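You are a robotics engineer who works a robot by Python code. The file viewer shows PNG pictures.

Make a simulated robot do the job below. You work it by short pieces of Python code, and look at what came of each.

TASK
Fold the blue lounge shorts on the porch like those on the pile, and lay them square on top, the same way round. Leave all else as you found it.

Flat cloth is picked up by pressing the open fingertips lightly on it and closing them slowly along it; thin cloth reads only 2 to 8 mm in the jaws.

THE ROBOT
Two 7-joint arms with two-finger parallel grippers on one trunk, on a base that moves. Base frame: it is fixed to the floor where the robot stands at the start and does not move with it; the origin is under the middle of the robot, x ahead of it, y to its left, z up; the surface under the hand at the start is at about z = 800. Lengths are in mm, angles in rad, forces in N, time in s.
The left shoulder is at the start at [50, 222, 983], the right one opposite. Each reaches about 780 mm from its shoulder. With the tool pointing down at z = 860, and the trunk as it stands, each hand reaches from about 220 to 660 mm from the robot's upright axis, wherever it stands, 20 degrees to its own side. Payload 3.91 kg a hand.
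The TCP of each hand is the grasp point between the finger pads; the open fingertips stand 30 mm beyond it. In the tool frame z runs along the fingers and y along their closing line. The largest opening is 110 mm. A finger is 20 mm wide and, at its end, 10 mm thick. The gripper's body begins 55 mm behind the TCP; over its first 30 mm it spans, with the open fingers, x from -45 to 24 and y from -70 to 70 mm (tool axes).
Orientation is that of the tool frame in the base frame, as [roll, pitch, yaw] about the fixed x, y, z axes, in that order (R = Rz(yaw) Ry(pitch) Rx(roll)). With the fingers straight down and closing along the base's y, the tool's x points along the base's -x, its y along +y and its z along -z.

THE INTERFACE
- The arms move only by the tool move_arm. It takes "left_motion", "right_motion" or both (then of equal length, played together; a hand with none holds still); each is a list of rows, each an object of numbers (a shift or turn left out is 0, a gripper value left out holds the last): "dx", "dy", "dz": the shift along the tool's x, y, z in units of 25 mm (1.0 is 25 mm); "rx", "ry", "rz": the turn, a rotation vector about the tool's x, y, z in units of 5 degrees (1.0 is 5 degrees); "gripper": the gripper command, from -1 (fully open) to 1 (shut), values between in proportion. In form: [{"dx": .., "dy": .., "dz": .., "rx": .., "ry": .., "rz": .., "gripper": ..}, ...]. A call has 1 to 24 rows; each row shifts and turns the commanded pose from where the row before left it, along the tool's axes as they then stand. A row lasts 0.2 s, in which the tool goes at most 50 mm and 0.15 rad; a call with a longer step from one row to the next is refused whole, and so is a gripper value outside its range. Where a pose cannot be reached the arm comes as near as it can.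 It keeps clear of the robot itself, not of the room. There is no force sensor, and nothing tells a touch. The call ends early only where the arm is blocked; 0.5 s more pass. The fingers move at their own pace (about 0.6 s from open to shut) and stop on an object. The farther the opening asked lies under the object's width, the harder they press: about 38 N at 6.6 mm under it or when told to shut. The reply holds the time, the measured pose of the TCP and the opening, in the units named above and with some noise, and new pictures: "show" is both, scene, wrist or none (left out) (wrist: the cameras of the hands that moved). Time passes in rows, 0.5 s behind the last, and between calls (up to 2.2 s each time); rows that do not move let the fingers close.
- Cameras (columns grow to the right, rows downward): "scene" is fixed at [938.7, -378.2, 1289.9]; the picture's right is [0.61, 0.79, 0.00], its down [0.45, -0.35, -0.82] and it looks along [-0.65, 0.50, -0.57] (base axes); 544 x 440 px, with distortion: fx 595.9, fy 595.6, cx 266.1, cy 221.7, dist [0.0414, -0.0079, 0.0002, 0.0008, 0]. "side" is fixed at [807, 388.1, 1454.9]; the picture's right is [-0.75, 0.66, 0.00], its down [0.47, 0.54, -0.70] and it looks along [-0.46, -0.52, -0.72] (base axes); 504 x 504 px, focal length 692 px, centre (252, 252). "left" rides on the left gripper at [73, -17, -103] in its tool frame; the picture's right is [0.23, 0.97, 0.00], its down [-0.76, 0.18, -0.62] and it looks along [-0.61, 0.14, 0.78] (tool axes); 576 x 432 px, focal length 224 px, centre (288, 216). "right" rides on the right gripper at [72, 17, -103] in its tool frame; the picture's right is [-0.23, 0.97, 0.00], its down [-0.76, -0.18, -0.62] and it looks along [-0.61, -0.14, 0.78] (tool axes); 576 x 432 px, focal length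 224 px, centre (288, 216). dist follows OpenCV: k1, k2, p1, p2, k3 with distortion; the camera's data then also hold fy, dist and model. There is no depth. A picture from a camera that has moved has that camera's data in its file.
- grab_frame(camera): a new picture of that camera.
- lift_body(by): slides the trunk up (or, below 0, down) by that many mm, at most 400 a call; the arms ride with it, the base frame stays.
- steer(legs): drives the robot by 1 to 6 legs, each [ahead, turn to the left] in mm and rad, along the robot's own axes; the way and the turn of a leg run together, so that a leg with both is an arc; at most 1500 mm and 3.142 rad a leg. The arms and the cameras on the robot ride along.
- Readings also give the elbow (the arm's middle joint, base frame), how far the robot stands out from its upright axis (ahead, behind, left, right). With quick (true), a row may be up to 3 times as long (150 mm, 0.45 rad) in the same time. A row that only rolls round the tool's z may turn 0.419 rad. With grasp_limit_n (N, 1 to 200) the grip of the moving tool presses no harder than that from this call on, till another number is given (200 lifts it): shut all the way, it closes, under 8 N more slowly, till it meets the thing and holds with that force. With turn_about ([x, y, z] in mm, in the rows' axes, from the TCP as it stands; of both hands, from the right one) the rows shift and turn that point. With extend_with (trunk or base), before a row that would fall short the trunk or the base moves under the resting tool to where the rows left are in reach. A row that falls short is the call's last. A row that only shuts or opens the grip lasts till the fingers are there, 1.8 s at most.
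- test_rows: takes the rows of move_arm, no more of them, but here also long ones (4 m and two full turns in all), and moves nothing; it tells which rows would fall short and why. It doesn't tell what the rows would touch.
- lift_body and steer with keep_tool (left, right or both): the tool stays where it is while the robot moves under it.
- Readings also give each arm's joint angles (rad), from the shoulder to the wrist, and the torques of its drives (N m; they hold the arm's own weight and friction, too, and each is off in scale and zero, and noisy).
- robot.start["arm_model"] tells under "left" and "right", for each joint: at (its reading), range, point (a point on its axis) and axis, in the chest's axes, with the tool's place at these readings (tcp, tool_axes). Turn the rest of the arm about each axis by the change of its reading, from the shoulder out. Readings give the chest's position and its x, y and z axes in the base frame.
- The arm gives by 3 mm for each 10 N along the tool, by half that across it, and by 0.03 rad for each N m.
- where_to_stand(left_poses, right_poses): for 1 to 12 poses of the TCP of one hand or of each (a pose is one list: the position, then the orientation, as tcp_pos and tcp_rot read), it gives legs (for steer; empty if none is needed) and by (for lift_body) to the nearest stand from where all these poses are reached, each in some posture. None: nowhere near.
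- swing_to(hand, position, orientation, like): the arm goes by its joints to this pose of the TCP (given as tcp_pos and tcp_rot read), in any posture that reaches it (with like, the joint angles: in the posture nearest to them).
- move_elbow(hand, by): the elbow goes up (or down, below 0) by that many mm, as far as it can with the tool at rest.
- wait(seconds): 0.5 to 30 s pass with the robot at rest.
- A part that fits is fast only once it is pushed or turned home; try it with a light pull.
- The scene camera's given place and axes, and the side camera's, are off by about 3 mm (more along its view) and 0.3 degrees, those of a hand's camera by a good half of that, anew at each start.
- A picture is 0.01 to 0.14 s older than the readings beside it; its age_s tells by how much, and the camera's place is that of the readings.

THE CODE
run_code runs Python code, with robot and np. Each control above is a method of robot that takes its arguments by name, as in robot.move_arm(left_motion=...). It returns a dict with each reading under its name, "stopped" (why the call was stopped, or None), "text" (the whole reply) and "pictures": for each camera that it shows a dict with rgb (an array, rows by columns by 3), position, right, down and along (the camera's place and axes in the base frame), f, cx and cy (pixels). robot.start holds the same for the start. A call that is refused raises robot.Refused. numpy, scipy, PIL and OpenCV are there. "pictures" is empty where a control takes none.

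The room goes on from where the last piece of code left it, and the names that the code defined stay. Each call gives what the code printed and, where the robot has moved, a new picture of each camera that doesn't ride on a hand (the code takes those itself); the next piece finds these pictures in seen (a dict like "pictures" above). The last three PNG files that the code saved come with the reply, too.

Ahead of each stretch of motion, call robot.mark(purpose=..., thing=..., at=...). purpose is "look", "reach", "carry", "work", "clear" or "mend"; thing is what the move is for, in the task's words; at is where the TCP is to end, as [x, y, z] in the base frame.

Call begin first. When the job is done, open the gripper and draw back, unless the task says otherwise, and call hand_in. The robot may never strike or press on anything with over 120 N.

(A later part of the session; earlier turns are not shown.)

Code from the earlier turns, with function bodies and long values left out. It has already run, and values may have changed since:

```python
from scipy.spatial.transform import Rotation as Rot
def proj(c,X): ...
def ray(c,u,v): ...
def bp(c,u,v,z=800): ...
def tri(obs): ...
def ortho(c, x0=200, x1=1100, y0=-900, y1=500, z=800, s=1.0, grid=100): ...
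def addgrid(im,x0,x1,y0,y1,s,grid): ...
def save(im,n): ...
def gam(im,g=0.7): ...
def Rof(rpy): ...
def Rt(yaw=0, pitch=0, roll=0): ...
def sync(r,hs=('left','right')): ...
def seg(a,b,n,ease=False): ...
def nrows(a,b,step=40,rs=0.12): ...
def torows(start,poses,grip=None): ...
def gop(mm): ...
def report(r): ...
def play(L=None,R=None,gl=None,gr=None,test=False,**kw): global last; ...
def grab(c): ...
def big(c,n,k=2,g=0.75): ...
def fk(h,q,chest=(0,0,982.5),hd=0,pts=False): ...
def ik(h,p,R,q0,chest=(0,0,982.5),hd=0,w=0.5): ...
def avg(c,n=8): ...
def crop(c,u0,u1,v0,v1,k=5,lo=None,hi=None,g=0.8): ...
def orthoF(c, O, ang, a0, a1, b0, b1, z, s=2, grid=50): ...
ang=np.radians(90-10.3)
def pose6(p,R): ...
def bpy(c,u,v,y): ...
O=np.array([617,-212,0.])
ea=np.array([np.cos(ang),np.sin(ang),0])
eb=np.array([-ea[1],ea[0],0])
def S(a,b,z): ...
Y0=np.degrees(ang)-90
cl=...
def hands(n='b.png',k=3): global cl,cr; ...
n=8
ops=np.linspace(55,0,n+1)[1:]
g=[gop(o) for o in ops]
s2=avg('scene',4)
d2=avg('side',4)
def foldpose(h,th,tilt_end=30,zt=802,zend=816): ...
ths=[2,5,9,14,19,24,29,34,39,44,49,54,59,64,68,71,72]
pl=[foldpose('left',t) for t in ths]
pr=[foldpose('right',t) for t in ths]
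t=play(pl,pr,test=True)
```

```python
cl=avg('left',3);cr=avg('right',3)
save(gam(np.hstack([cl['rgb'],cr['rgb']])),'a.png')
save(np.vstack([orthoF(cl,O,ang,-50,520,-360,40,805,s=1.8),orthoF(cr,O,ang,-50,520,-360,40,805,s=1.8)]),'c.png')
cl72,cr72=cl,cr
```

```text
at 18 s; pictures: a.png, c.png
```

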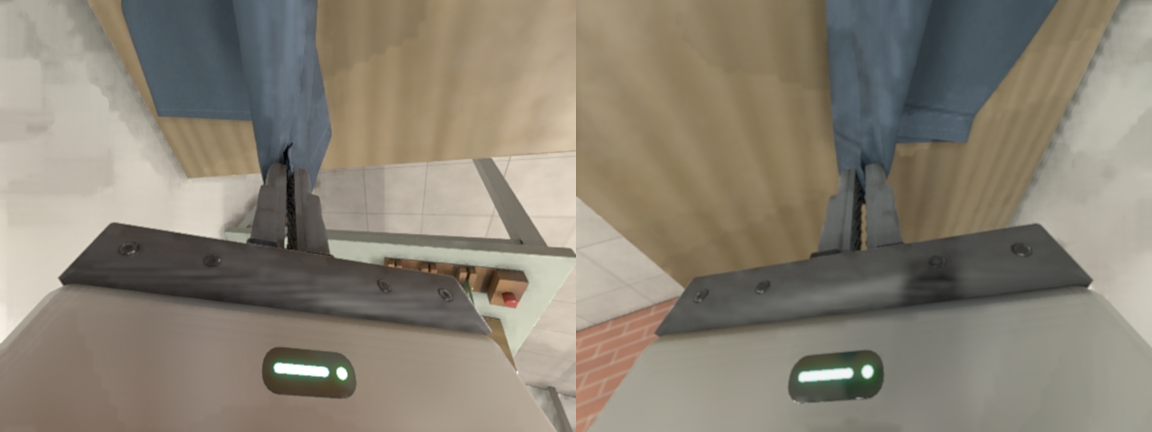

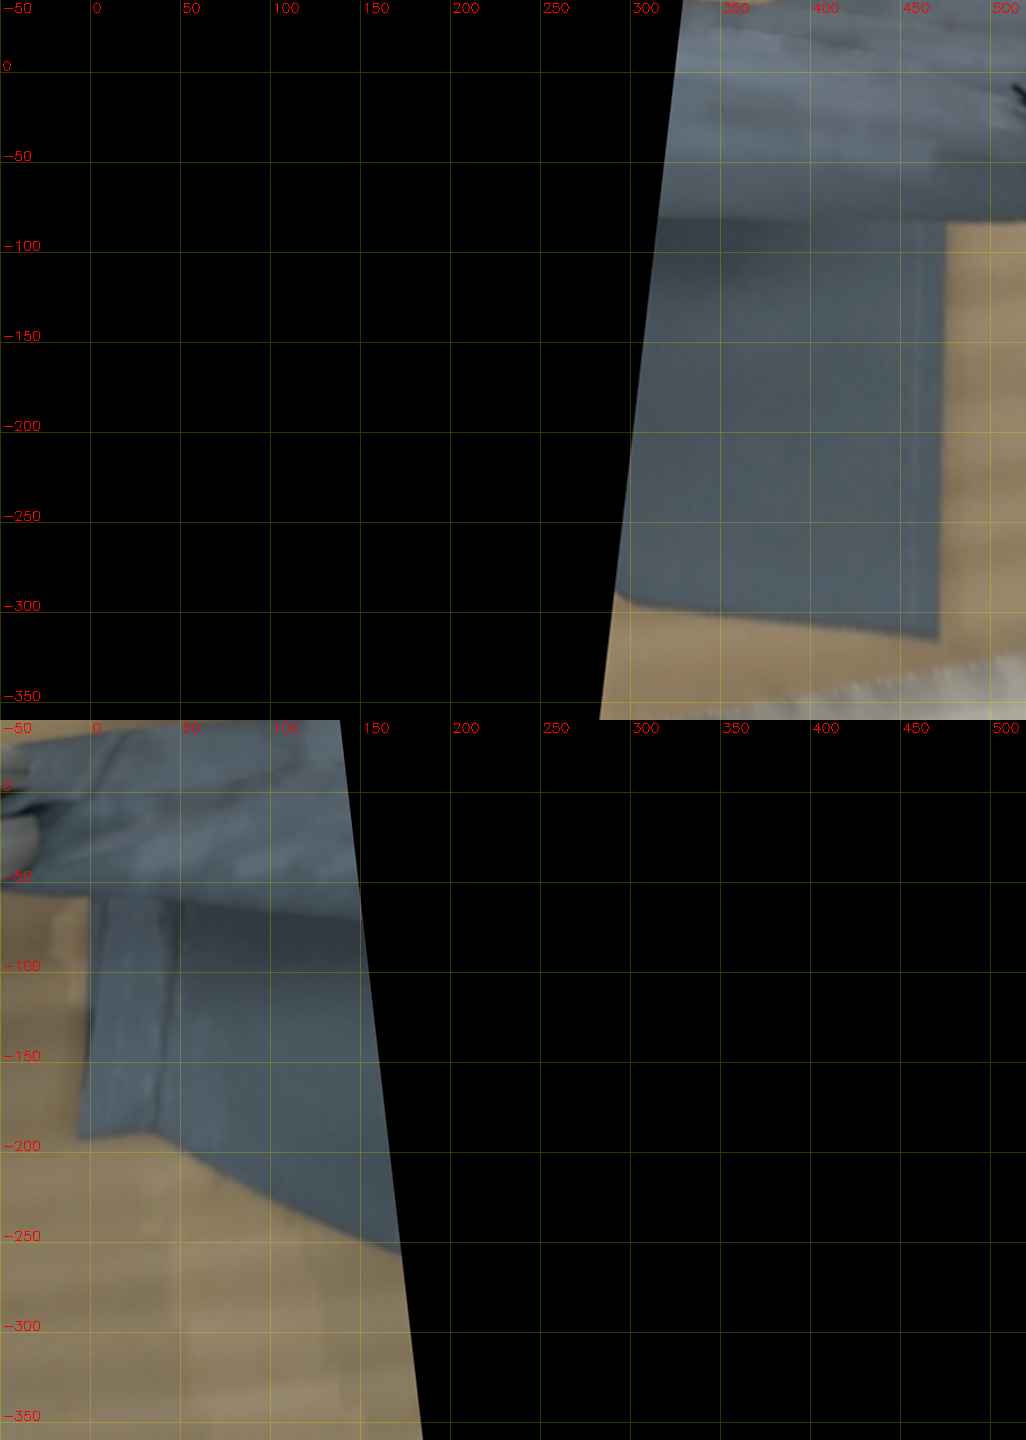

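```python
r=robot.steer(legs=[[208,-0.436]],keep_tool='both');last=r;report(r);print(r['text'])
```

```text
t 25.2 stopped stopped in leg 1: the robot was blocked (the scanner: something stands in the base's way); the commanded pose is now the measured one base [161.1, -26.2, -0.329] chest [158.4, -26.3, 1114.1]
left [597.2, 235.0, 1081.9] [-2.779, 0.108, -2.04] open 3.3 err [ 3.1 -0.3  1.5] q [1.976, 1.623, -1.384, 2.203, -1.485, 1.777, -1.159] tq [3.61, -3.41, 5.21, -1.67, -0.28, -0.15, 0.07] elb [376.3, 448.1, 1116.5]
right [559.8, -162.3, 988.6] [2.778, 0.113, 1.692] open 5.1 err [ 1.8 -1.7  2.5] q [1.824, 0.318, -1.658, 1.892, -1.723, 1.429, -0.443] tq [11.47, 1.57, 7.27, -0.68, -0.23, 0.15, 0.05] elb [372.9, -414.6, 1181.8]
time_s: 25.2
left_tcp_pos: [597.2, 235.0, 1081.9]
left_tcp_rot: [-2.779, 0.108, -2.04]
left_opening: 3.3
left_joint angles: [1.976, 1.623, -1.384, 2.203, -1.485, 1.777, -1.159]
left_joint torques: [3.61, -3.41, 5.21, -1.67, -0.28, -0.15, 0.07]
left_elbow: [376.3, 448.1, 1116.5]
right_tcp_pos: [559.8, -162.3, 988.6]
right_tcp_rot: [2.778, 0.113, 1.692]
right_opening: 5.1
right_joint angles: [1.824, 0.318, -1.658, 1.892, -1.723, 1.429, -0.443]
right_joint torques: [11.47, 1.57, 7.27, -0.68, -0.23, 0.15, 0.05]
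right_elbow: [372.9, -414.6, 1181.8]
trunk travel left (down, up): [-356.0, 127.0]
robot x, y, heading: [161.1, -26.2, -0.329]
stands out: [460.0, 293.0, 582.0, 349.0]
chest position: [158.4, -26.3, 1114.1]
chest axes: [[0.9464, -0.3229, -0.0001], [0.3229, 0.9464, 0.0], [0.0001, 0.0, 1.0]]
stopped in leg 1: the robot was blocked (the scanner: something stands in the base's way); the commanded pose is now the measured one
at 25 s; pictures: scene, side
```

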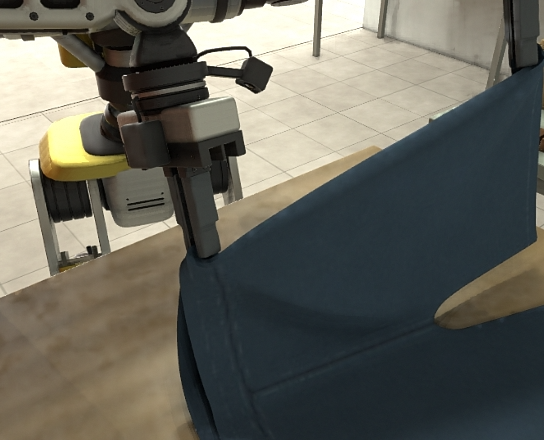

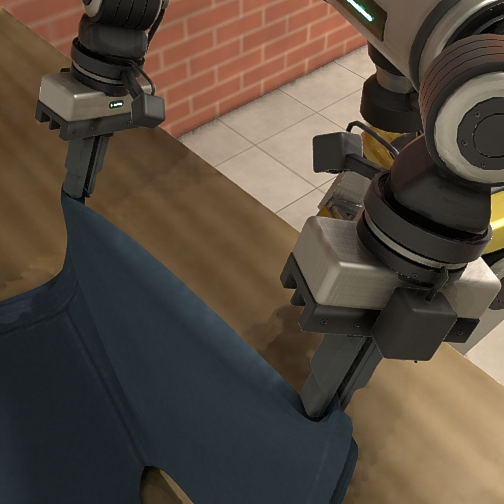

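```python
sync(r)
def chest(): return np.array(last['chest position']),last['robot x, y, heading'][2]
def foldpose2(h,th,te):
    a0,b0,a1,b1,sg=(436,296,434,292,1) if h=='left' else (40,182,36,175,-1)
    t=th/180; s=max(0,(th-72)/108)
    a=a0+(a1-a0)*s;b=b0+(b1-b0)*s
    tilt=21.6+(te-21.6)*min(1,s*1.15)
    R=Rot.from_rotvec(-ea*np.radians(tilt)).as_matrix()@Rt(Y0+sg*th)
    tip=S(a,b*np.cos(np.radians(th)),802+16*t+0.87*b*np.sin(np.radians(th)))
    return tip-30*R[:,2],R
ch,hd=chest()
for dz in [0,-60,-110]:
  for h in ['left','right']:
    for te in [30,35,40,45,50,55]:
        q=np.array(last[h+'_joint angles']);w=[]
        for th in [90,110,130,150,165,180]:
            q,e=ik(h,*foldpose2(h,th,te),q,ch+[0,0,dz],hd);w.append((round(q[3],2),round(e)))
        print(dz,h,te,[(float(a),b) for a,b in w[2:]])
```

```text
0 left 30 [(1.14, 0), (0.7, 0), (0.14, 2), (0.14, 17)]
0 left 35 [(1.21, 0), (0.84, 0), (0.56, 0), (0.14, 5)]
0 left 40 [(1.28, 0), (0.96, 0), (0.74, 0), (0.45, 0)]
0 left 45 [(1.35, 0), (1.06, 0), (0.86, 0), (0.63, 0)]
0 left 50 [(1.41, 0), (1.14, 0), (0.96, 0), (0.73, 0)]
0 left 55 [(1.46, 0), (1.21, 0), (1.03, 0), (0.81, 0)]
0 right 30 [(1.17, 0), (0.92, 0), (0.78, 0), (0.66, 0)]
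0 right 35 [(1.23, 0), (1.03, 0), (0.92, 0), (0.81, 0)]
0 right 40 [(1.3, 0), (1.12, 0), (1.02, 0), (0.92, 0)]
0 right 45 [(1.35, 0), (1.19, 0), (1.1, 0), (1.0, 0)]
0 right 50 [(1.4, 0), (1.25, 0), (1.17, 0), (1.07, 0)]
0 right 55 [(1.45, 0), (1.31, 0), (1.21, 0), (1.11, 0)]
-60 left 30 [(1.03, 0), (0.62, 0), (0.14, 1), (0.14, 10)]
-60 left 35 [(1.12, 0), (0.8, 0), (0.59, 0), (0.36, 0)]
-60 left 40 [(1.2, 0), (0.93, 0), (0.78, 0), (0.62, 0)]
-60 left 45 [(1.27, 0), (1.04, 0), (0.91, 0), (0.77, 0)]
-60 left 50 [(1.34, 0), (1.13, 0), (1.01, 0), (0.88, 0)]
-60 left 55 [(1.4, 0), (1.21, 0), (1.09, 0), (0.95, 0)]
-60 right 30 [(1.13, 0), (0.92, 0), (0.82, 0), (0.76, 0)]
-60 right 35 [(1.2, 0), (1.03, 0), (0.96, 0), (0.9, 0)]
-60 right 40 [(1.27, 0), (1.13, 0), (1.07, 0), (1.01, 0)]
-60 right 45 [(1.33, 0), (1.21, 0), (1.16, 0), (1.1, 0)]
-60 right 50 [(1.39, 0), (1.28, 0), (1.23, 0), (1.17, 0)]
-60 right 55 [(1.44, 0), (1.34, 0), (1.29, 0), (1.22, 0)]
-110 left 30 [(0.9, 0), (0.47, 0), (0.14, 4), (0.14, 8)]
-110 left 35 [(1.0, 0), (0.7, 0), (0.54, 0), (0.43, 0)]
-110 left 40 [(1.08, 0), (0.85, 0), (0.76, 0), (0.67, 0)]
-110 left 45 [(1.16, 0), (0.98, 0), (0.9, 0), (0.82, 0)]
-110 left 50 [(1.24, 0), (1.08, 0), (1.02, 0), (0.93, 0)]
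-110 left 55 [(1.31, 0), (1.17, 0), (1.11, 0), (1.02, 0)]
-110 right 30 [(1.06, 0), (0.88, 0), (0.81, 0), (0.78, 0)]
-110 right 35 [(1.14, 0), (1.0, 0), (0.95, 0), (0.93, 0)]
-110 right 40 [(1.21, 0), (1.1, 0), (1.07, 0), (1.04, 0)]
-110 right 45 [(1.28, 0), (1.19, 0), (1.17, 0), (1.14, 0)]
-110 right 50 [(1.34, 0), (1.27, 0), (1.25, 0), (1.22, 0)]
-110 right 55 [(1.4, 0), (1.34, 0), (1.32, 0), (1.28, 0)]
at 25 s; pictures: none, as the robot has not moved
```

```python
ths=[75,79,84,89,94,99,104,109,114,119,124,129,134,139,144,149,154,158,161,163]
pl=[foldpose2('left',t,44) for t in ths];pr=[foldpose2('right',t,30) for t in ths]
t=play(pl,pr,test=True)
if 'short' not in t['text']:
    r=play(pl,pr)
    cl=avg('left',3);cr=avg('right',3)
    save(gam(np.hstack([cl['rgb'],cr['rgb']])),'a.png')
    hands()
    save(np.vstack([orthoF(cl,O,ang,-50,520,-360,40,805,s=1.8),orthoF(cr,O,ang,-50,520,-360,40,805,s=1.8)]),'c.png')
```

```text
every row is in reach
t 29.9 stopped None base [161.1, -26.2, -0.329] chest [158.3, -26.3, 1113.8]
left [950.7, 168.0, 912.5] [-2.869, -0.717, -0.582] open 3.4 err [ 1.  -1.  -0.3] q [1.4, 0.796, -1.461, 0.869, -1.876, 0.75, 0.026] tq [13.04, 2.87, 5.44, -0.74, -0.26, -0.64, 0.07] elb [549.6, 287.0, 1078.0]
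right [774.6, -201.3, 886.9] [2.975, -0.492, 0.161] open 5.2 err [-0.   2.1 -0.4] q [1.48, -0.065, -1.648, 0.785, -1.958, 1.079, 0.522] tq [15.52, 2.27, 5.15, 0.23, -0.39, 0.13, 0.05] elb [426.3, -310.3, 1086.7]
at 30 s; pictures: scene, side, a.png, b.png, c.png
```

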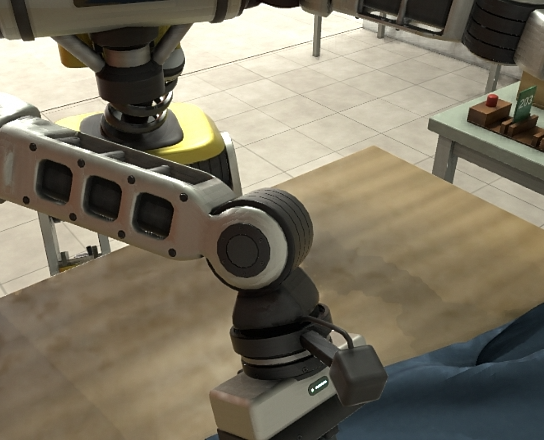

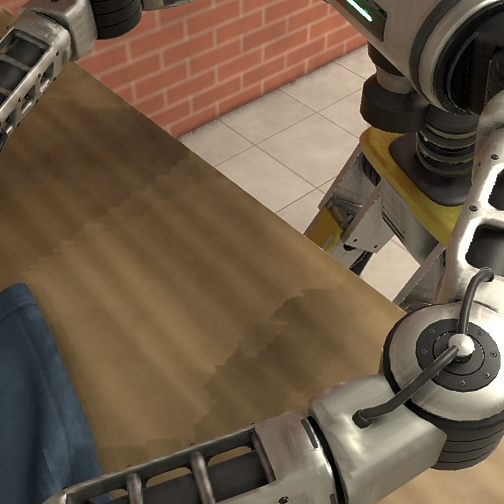

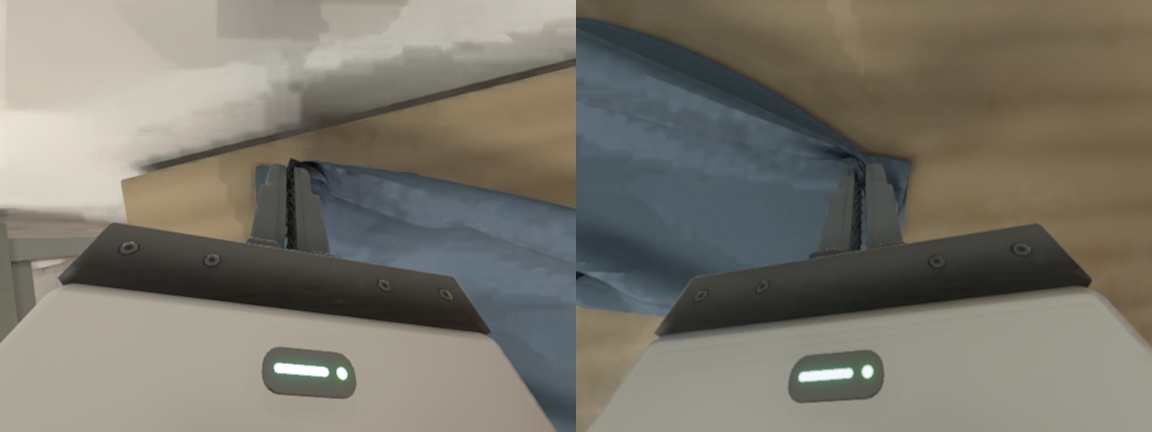

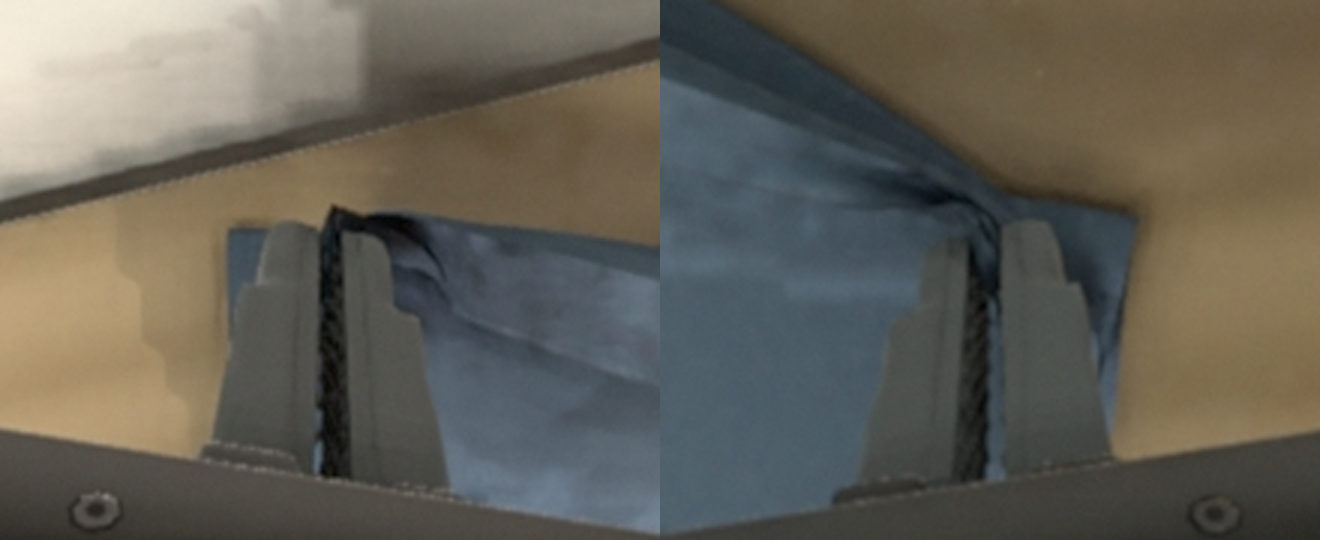

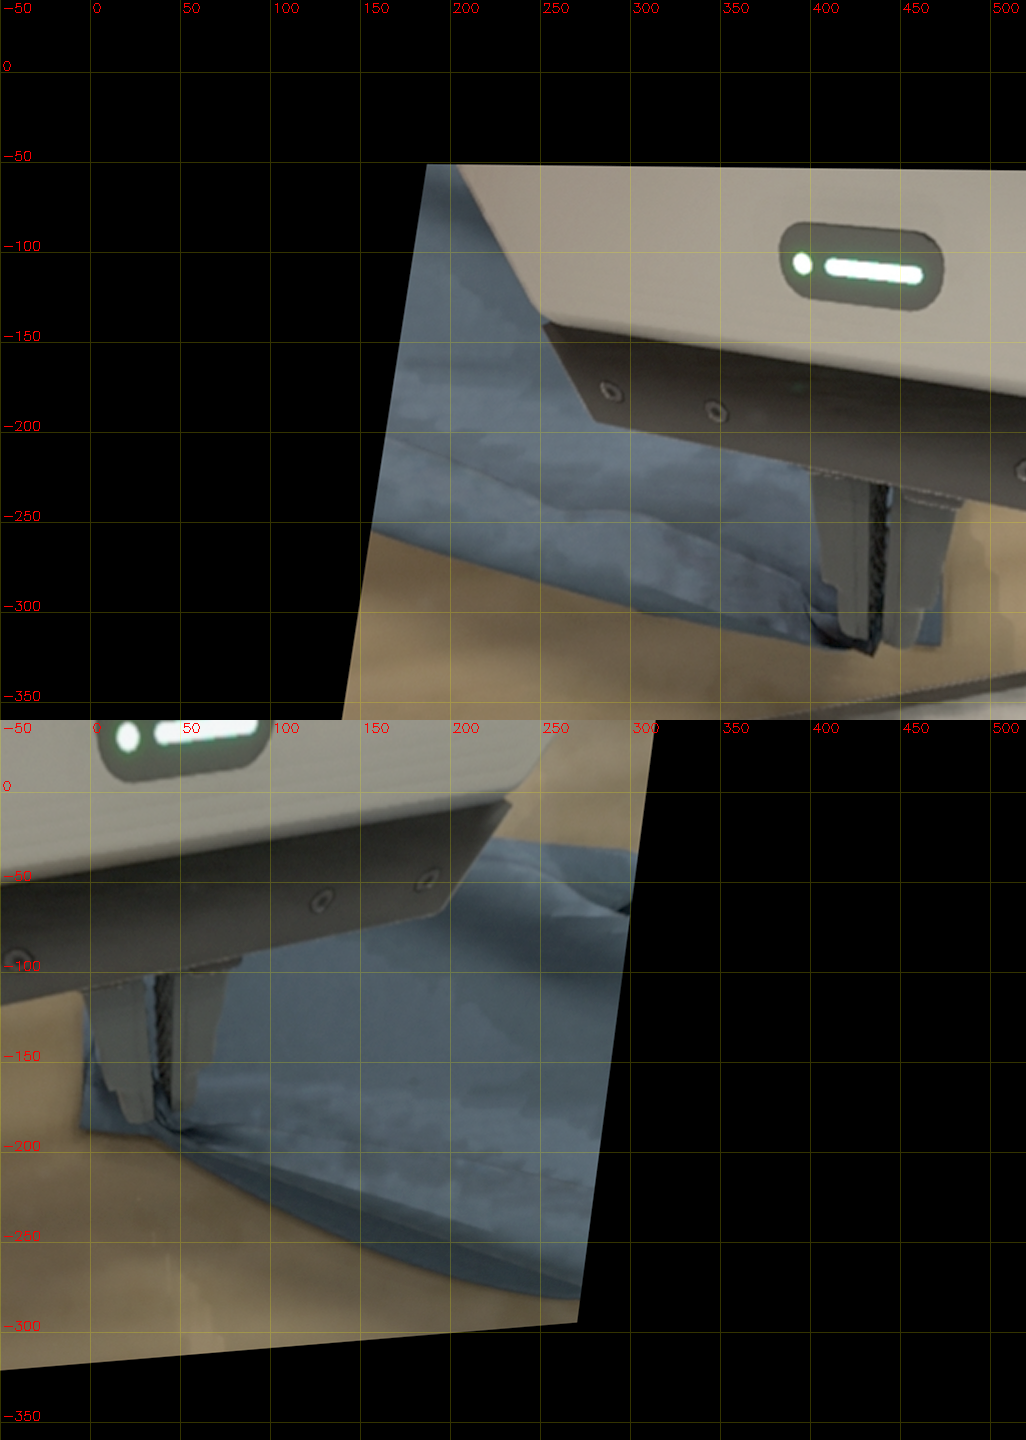

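```python
cl=avg('left',8);cr=avg('right',8)
save(crop(cl,240,576,120,400,4,30,150,1),'a.png')
save(crop(cr,0,350,0,330,3,30,130,1),'b.png')
s2=avg('scene',4);save(crop(s2,340,544,290,440,5,10,130),'c.png')
```

```text
at 30 s; pictures: a.png, b.png, c.png
```

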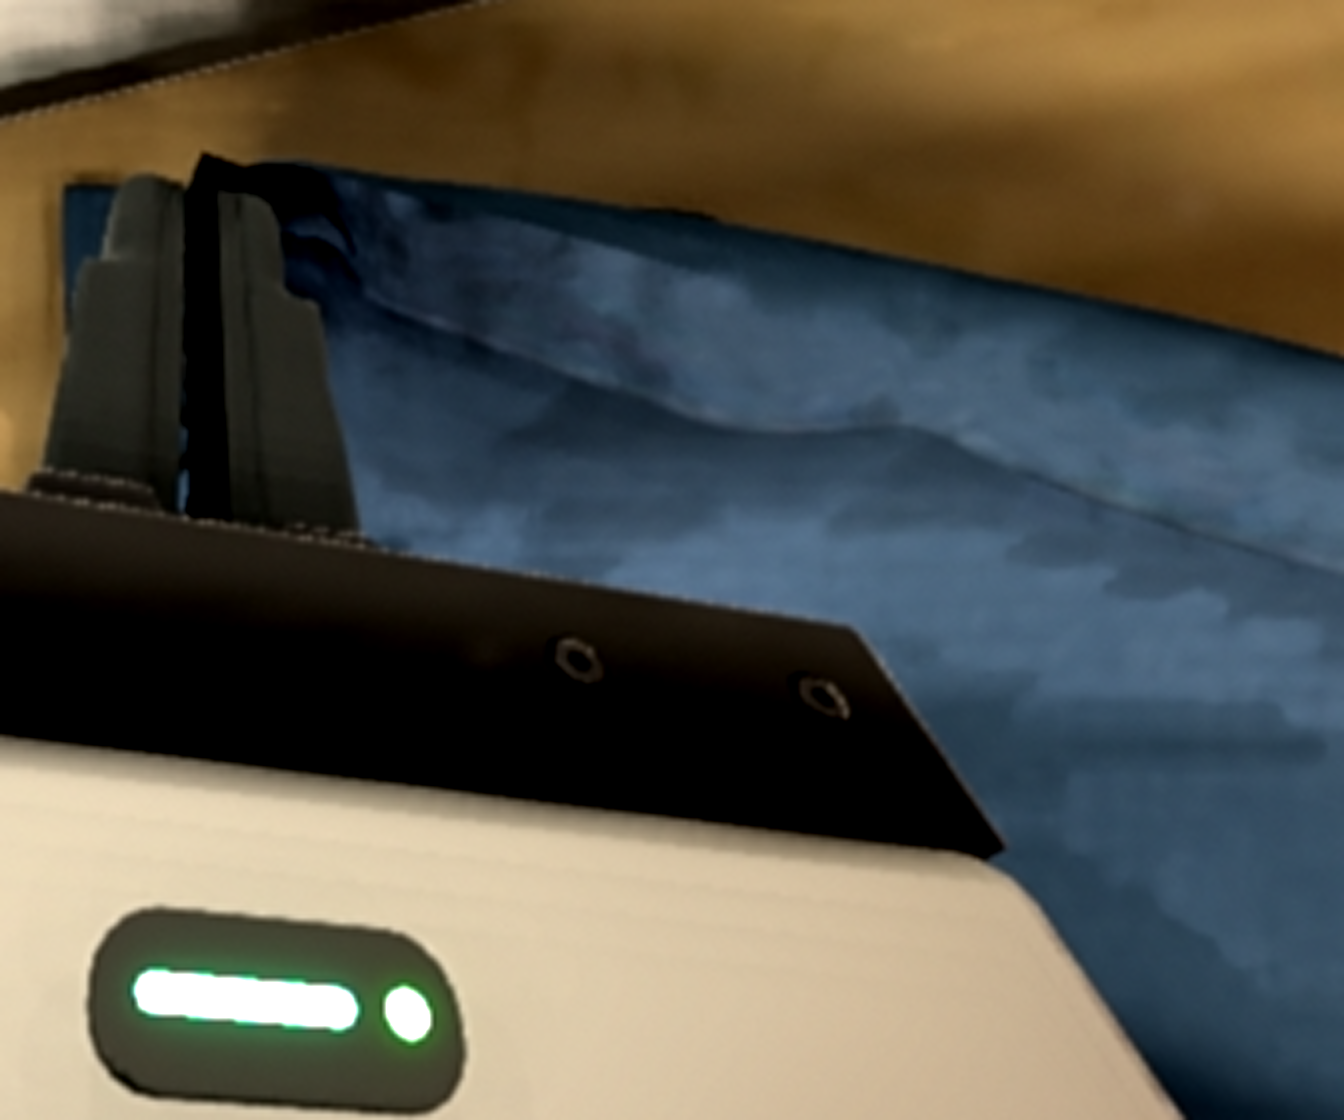

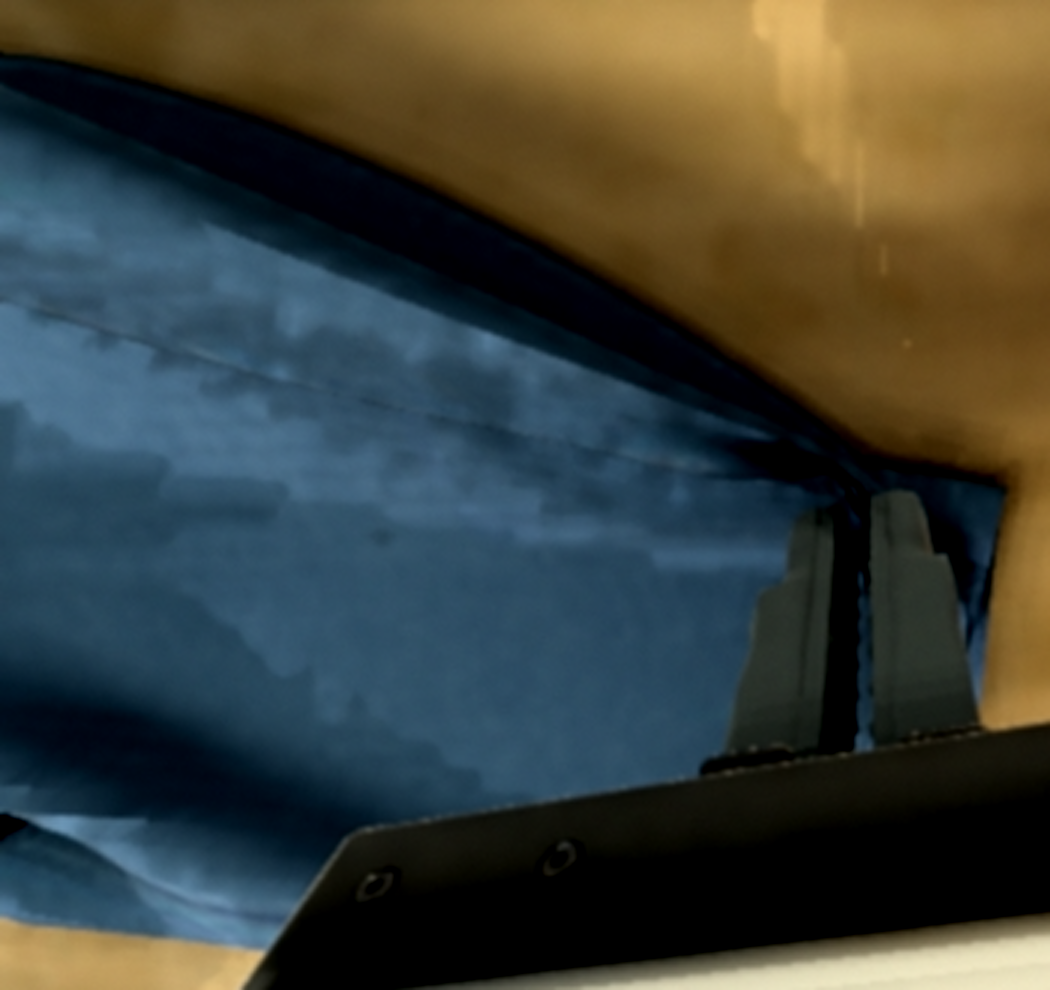

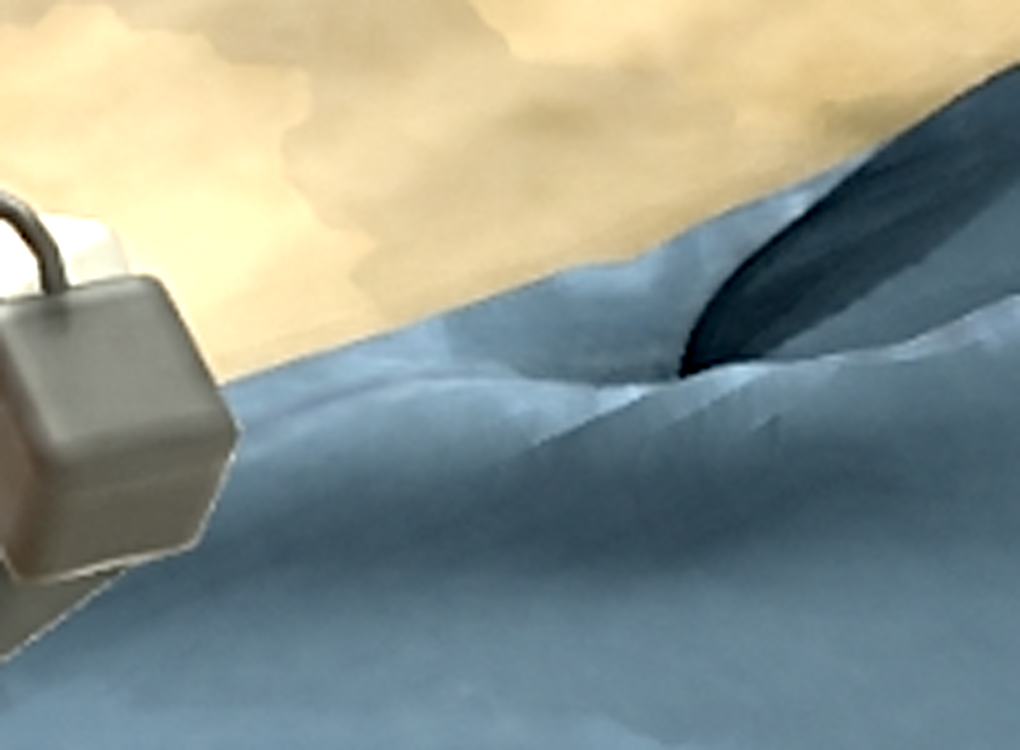

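```python
def AB(X): 
    d=np.asarray(X)-O; return np.round([d@ea,d@eb,X[2]],0)
X,e=tri([(s2,477,365),(cr,4,273)]);print(AB(X),e)
d2=avg('side',4)
save(np.vstack([orthoF(s2,O,ang,-50,520,-160,80,808,s=2.2),orthoF(d2,O,ang,-50,520,-160,80,808,s=2.2)]),'a.png')
save(crop(d2,0,150,270,504,4,20,130),'b.png')
```

```text
[272. -75. 826.] [array([0.5, 1.9]), array([-1.9,  2.1])]
at 30 s; pictures: a.png, b.png
```

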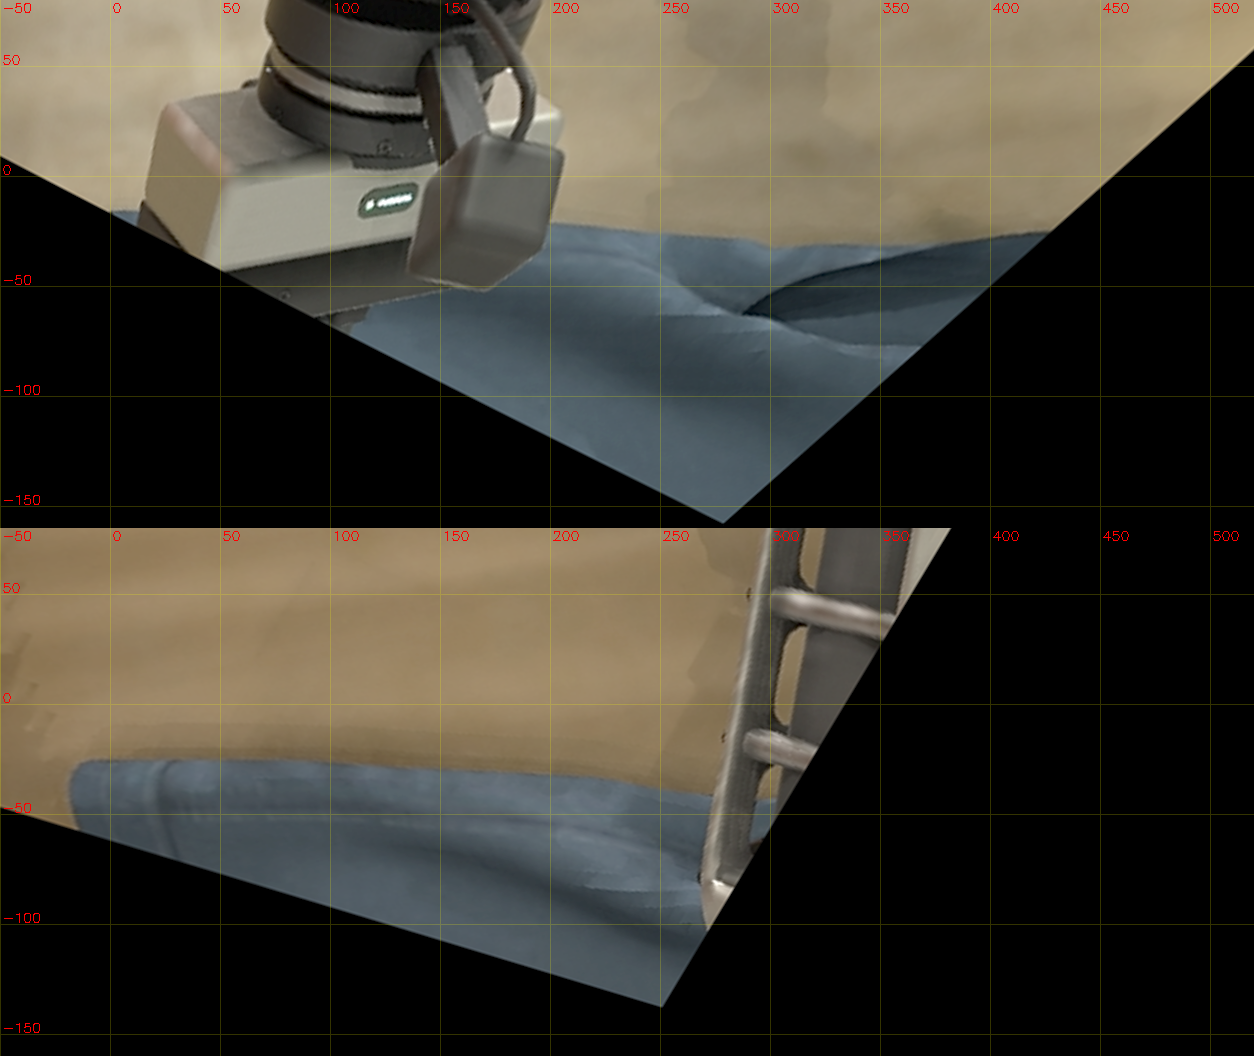

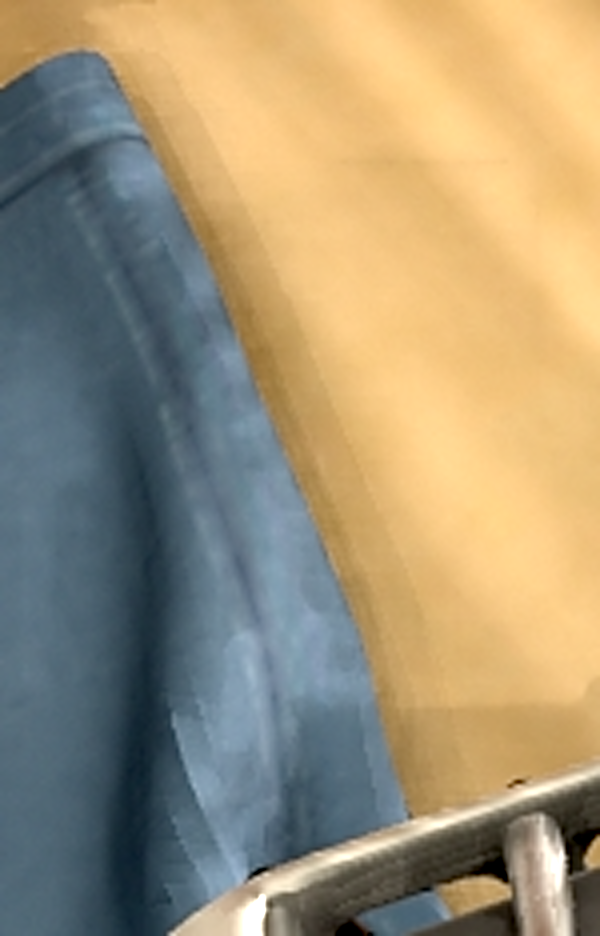

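```python
from scipy.interpolate import PchipInterpolator as PI
def fp(h,a,p,z,yaw,tilt):
    sg=1 if h=='left' else -1
    R=Rot.from_rotvec(-ea*np.radians(tilt)).as_matrix()@Rt(Y0+sg*yaw)
    return S(a,p,z)-30*R[:,2],R
def keys(K,n,ease=True):
    K=np.array(K,float);f=PI(K[:,0],K[:,1:],axis=0);t=np.arange(1,n+1)/n
    if ease: t=0.5*t+0.5*(0.5-0.5*np.cos(np.pi*t))
    return f(K[0,0]+t*(K[-1,0]-K[0,0]))
def tip(h,r=None):
    r=r or last
    return np.array(r[h+'_tcp_pos'])+30*Rof(r[h+'_tcp_rot'])[:,2]
print(AB(tip('left')),AB(tip('right')))
KL=[[0,434,-279,891,163,44],[.35,436,-200,985,135,37],[.7,436,-100,1050,110,28],[1,435,5,1066,92,20]]
KR=[[0,36,-168,861,163,30],[.35,35,-122,915,135,26],[.7,36,-62,952,110,20],[1,38,5,963,92,15]]
pl=[fp('left',*k) for k in keys(KL,14)];pr=[fp('right',*k) for k in keys(KR,14)]
t=play(pl,pr,test=True)
if 'short' not in t['text']:
    robot.mark(purpose='mend',thing='roll the lengthwise fold of the blue shorts back to the centre seam',at=list(pl[-1][0]))
    r=play(pl,pr)
    cl=avg('left',3);cr=avg('right',3)
    save(gam(np.hstack([cl['rgb'],cr['rgb']])),'a.png')
    save(np.vstack([orthoF(cl,O,ang,-50,520,-360,40,805,s=1.8),orthoF(cr,O,ang,-50,520,-360,40,805,s=1.8)]),'c.png')
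```

```text
[ 434. -281.  891.] [  39. -168.  861.]
every row is in reach
t 33.2 stopped None base [161.1, -26.2, -0.329] chest [158.4, -26.3, 1114.3]
left [680.5, 217.3, 1093.8] [-2.791, -0.008, -1.715] open 3.7 err [ 0.7 -1.4 -0.4] q [1.887, 1.37, -1.381, 1.878, -1.578, 1.752, -0.894] tq [6.32, -2.92, 6.21, -1.22, -0.11, -0.1, -0.07] elb [440.8, 416.1, 1143.6]
right [611.2, -172.8, 990.5] [2.879, -0.011, 1.351] open 5.1 err [-0.  -0.5 -1.5] q [1.751, 0.243, -1.595, 1.574, -1.641, 1.489, -0.342] tq [12.98, 1.09, 7.71, -0.74, -0.04, 0.09, 0.0] elb [389.8, -397.3, 1162.9]
at 34 s; pictures: scene, side, a.png, c.png
```

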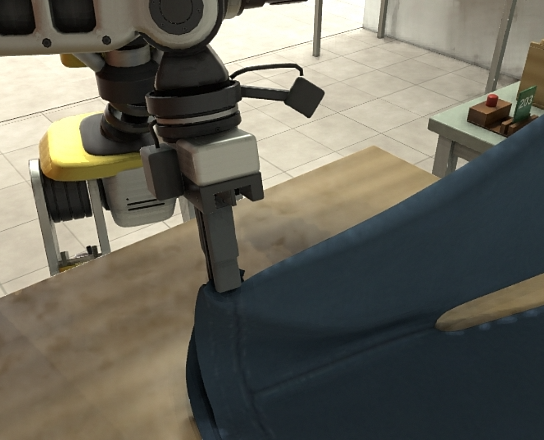

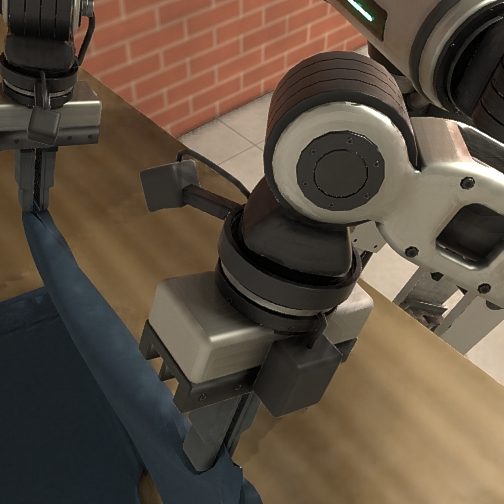

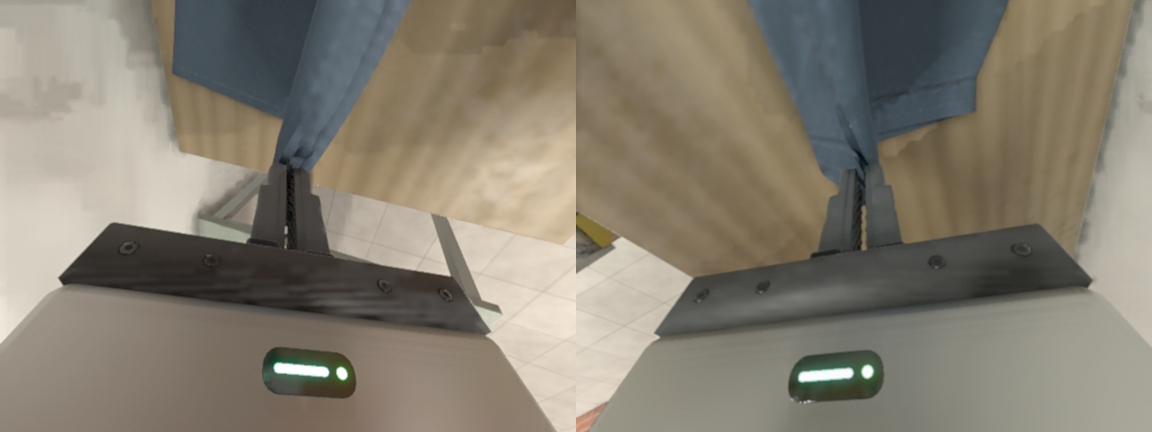

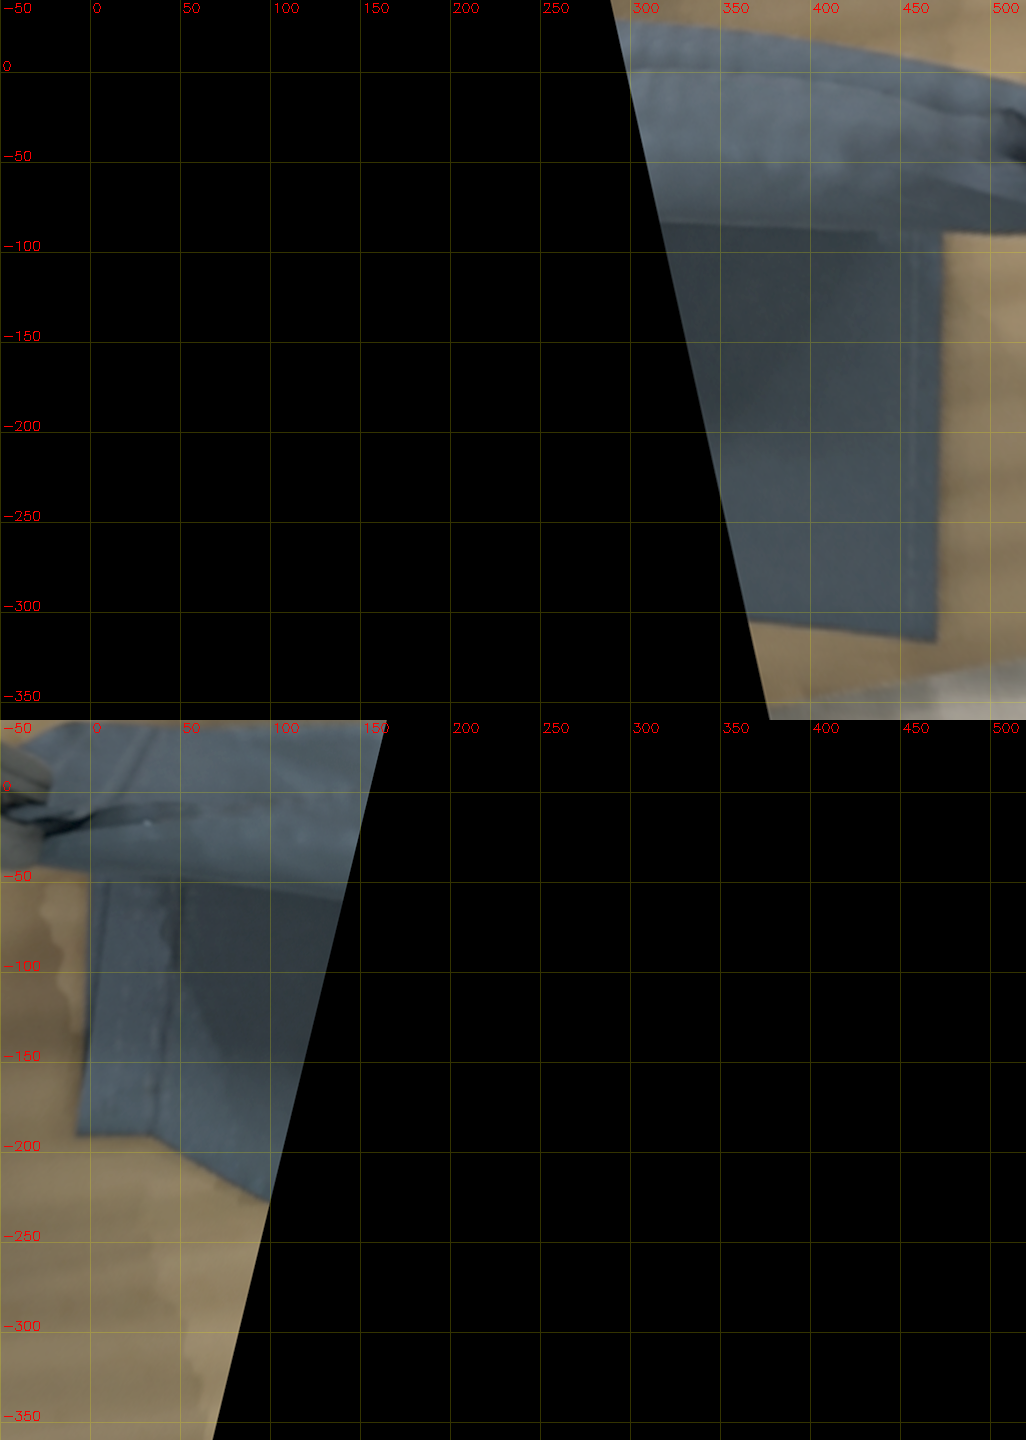

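```python
KL=[[0,435,5,1066,92,20],[.2,436,-55,1046,100,22],[.5,439,-150,959,112,30],[.8,438,-240,869,140,40]]
KR=[[0,38,5,963,92,15],[.2,37,-32,953,100,16],[.5,33,-88,904,112,21],[.8,34,-143,849,140,27]]
pl=[fp('left',*k) for k in keys(KL,16)];pr=[fp('right',*k) for k in keys(KR,16)]
t=play(pl,pr,test=True)
if 'short' not in t['text']:
    robot.mark(purpose='work',thing='fold the near half of the blue shorts over the far half',at=list(fp('left',436,-290,820,178,44)[0]))
    r=play(pl,pr)
    cl=avg('left',3);cr=avg('right',3);s2=avg('scene',3);d2=avg('side',3)
    save(gam(np.hstack([cl['rgb'],cr['rgb']])),'a.png')
    save(np.vstack([orthoF(s2,O,ang,-50,520,-160,80,815,s=2.2),orthoF(d2,O,ang,-50,520,-160,80,815,s=2.2)]),'b.png')
```

```text
every row is in reach
t 38.4 stopped None base [161.1, -26.2, -0.329] chest [158.1, -26.0, 1112.2]
left [913.0, 179.3, 893.1] [-2.646, -0.515, -1.013] open 3.7 err [ 0.5 -0.2  1.1] q [1.419, 0.925, -1.573, 1.091, -1.89, 0.768, -0.239] tq [12.94, 2.82, 5.91, -0.17, -0.15, -0.46, 0.04] elb [533.7, 318.4, 1083.9]
right [751.3, -200.9, 874.1] [2.824, -0.355, 0.577] open 4.9 err [ 0.9  0.8 -1.6] q [1.494, 0.007, -1.696, 0.941, -1.927, 1.108, 0.204] tq [15.58, 1.04, 6.05, 0.56, -0.22, -0.18, 0.0] elb [421.6, -335.0, 1083.8]
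at 39 s; pictures: scene, side, a.png, b.png
```

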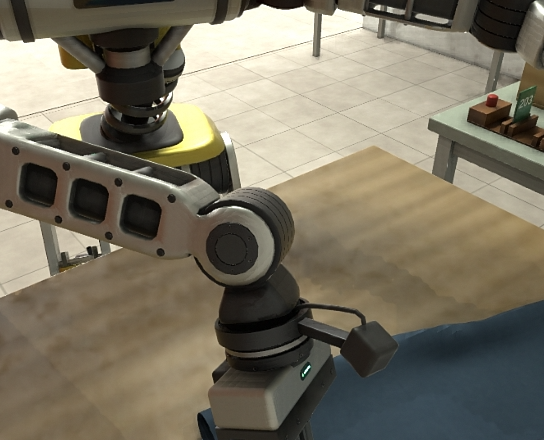

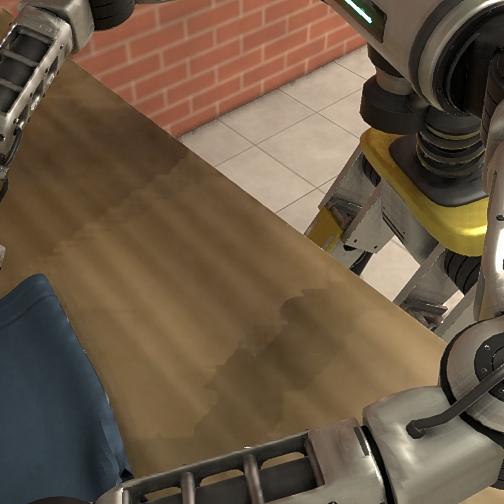

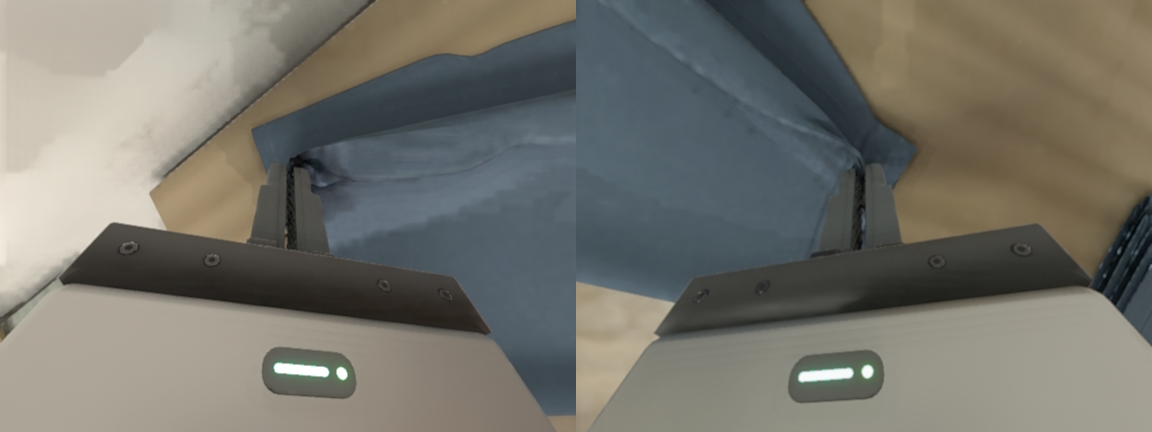

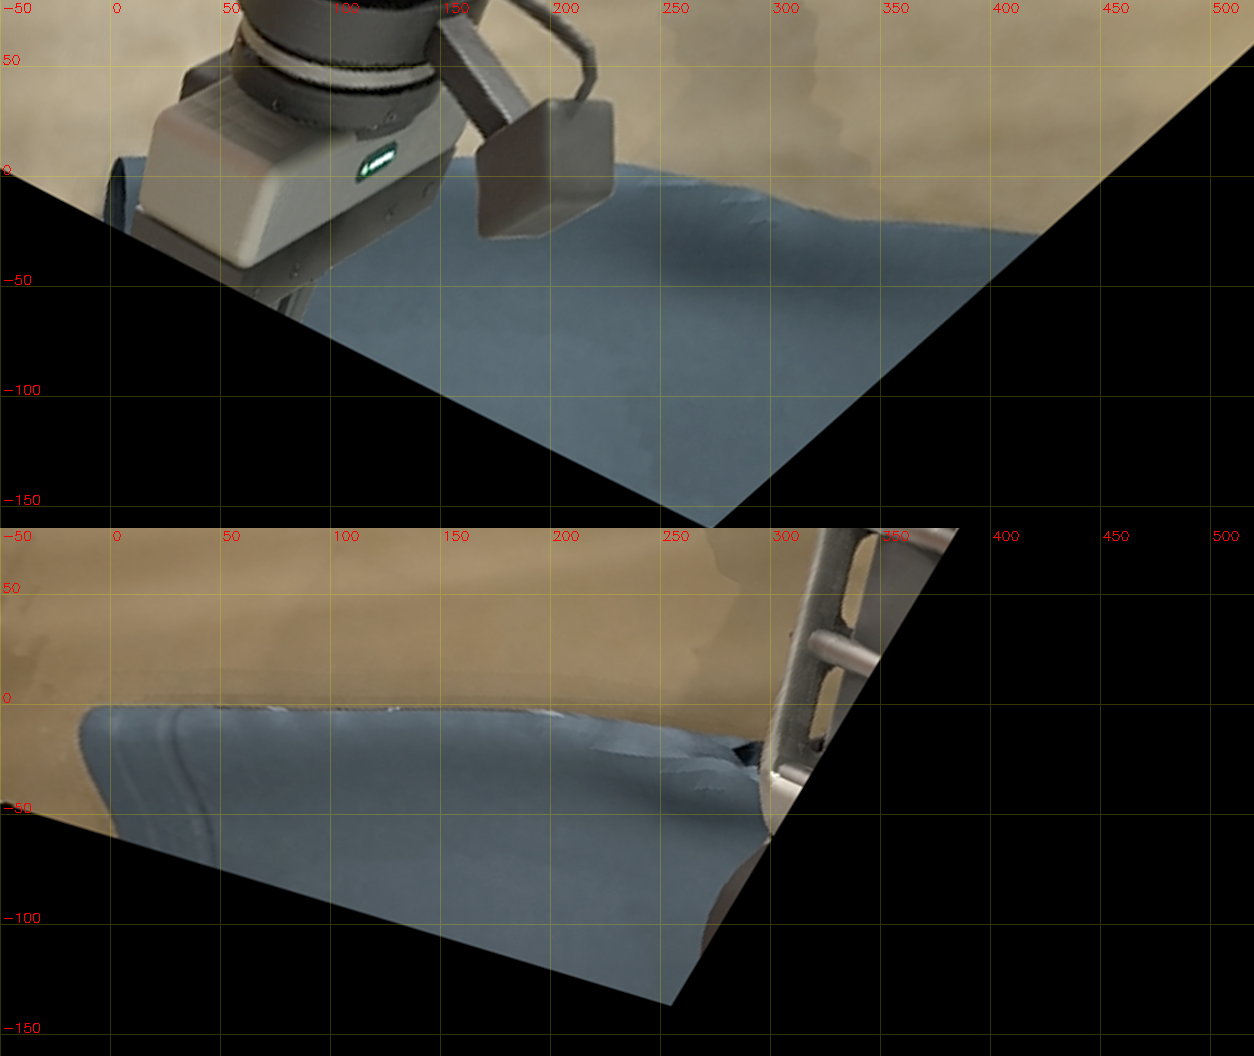

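```python
KL=[[0,438,-240,869,140,40],[.5,436,-268,843,160,42],[1,434,-291,820,176,44]]
KR=[[0,34,-143,849,140,27],[.5,35,-159,833,160,28],[1,36,-173,819,176,29]]
pl=[fp('left',*k) for k in keys(KL,7)];pr=[fp('right',*k) for k in keys(KR,7)]
t=play(pl,pr,test=True)
if 'short' not in t['text']:
    r=play(pl,pr)
    cl=avg('left',3);cr=avg('right',3)
    save(gam(np.hstack([cl['rgb'],cr['rgb']])),'a.png')
    save(np.vstack([orthoF(cl,O,ang,-50,520,-360,-60,808,s=2),orthoF(cr,O,ang,-50,520,-360,40,808,s=2)]),'c.png')
```

```text
every row is in reach
t 40.4 stopped None base [161.1, -26.2, -0.329] chest [157.8, -25.9, 1112.2]
left [959.9, 167.5, 843.3] [-3.07, -0.765, -0.277] open 3.5 err [-0.5  0.8  1.7] q [1.279, 0.67, -1.459, 0.641, -1.801, 0.588, 0.138] tq [13.72, 2.23, 3.99, 0.1, 0.16, -0.48, 0.04] elb [554.7, 249.0, 1043.0]
right [779.4, -204.3, 845.6] [3.099, -0.503, -0.097] open 5.1 err [0.1 0.6 0.4] q [1.4, -0.127, -1.642, 0.635, -1.977, 1.014, 0.681] tq [14.81, -0.32, 4.74, 1.07, -0.16, -0.43, 0.02] elb [424.0, -290.6, 1060.5]
at 40 s; pictures: scene, side, a.png, c.png
```

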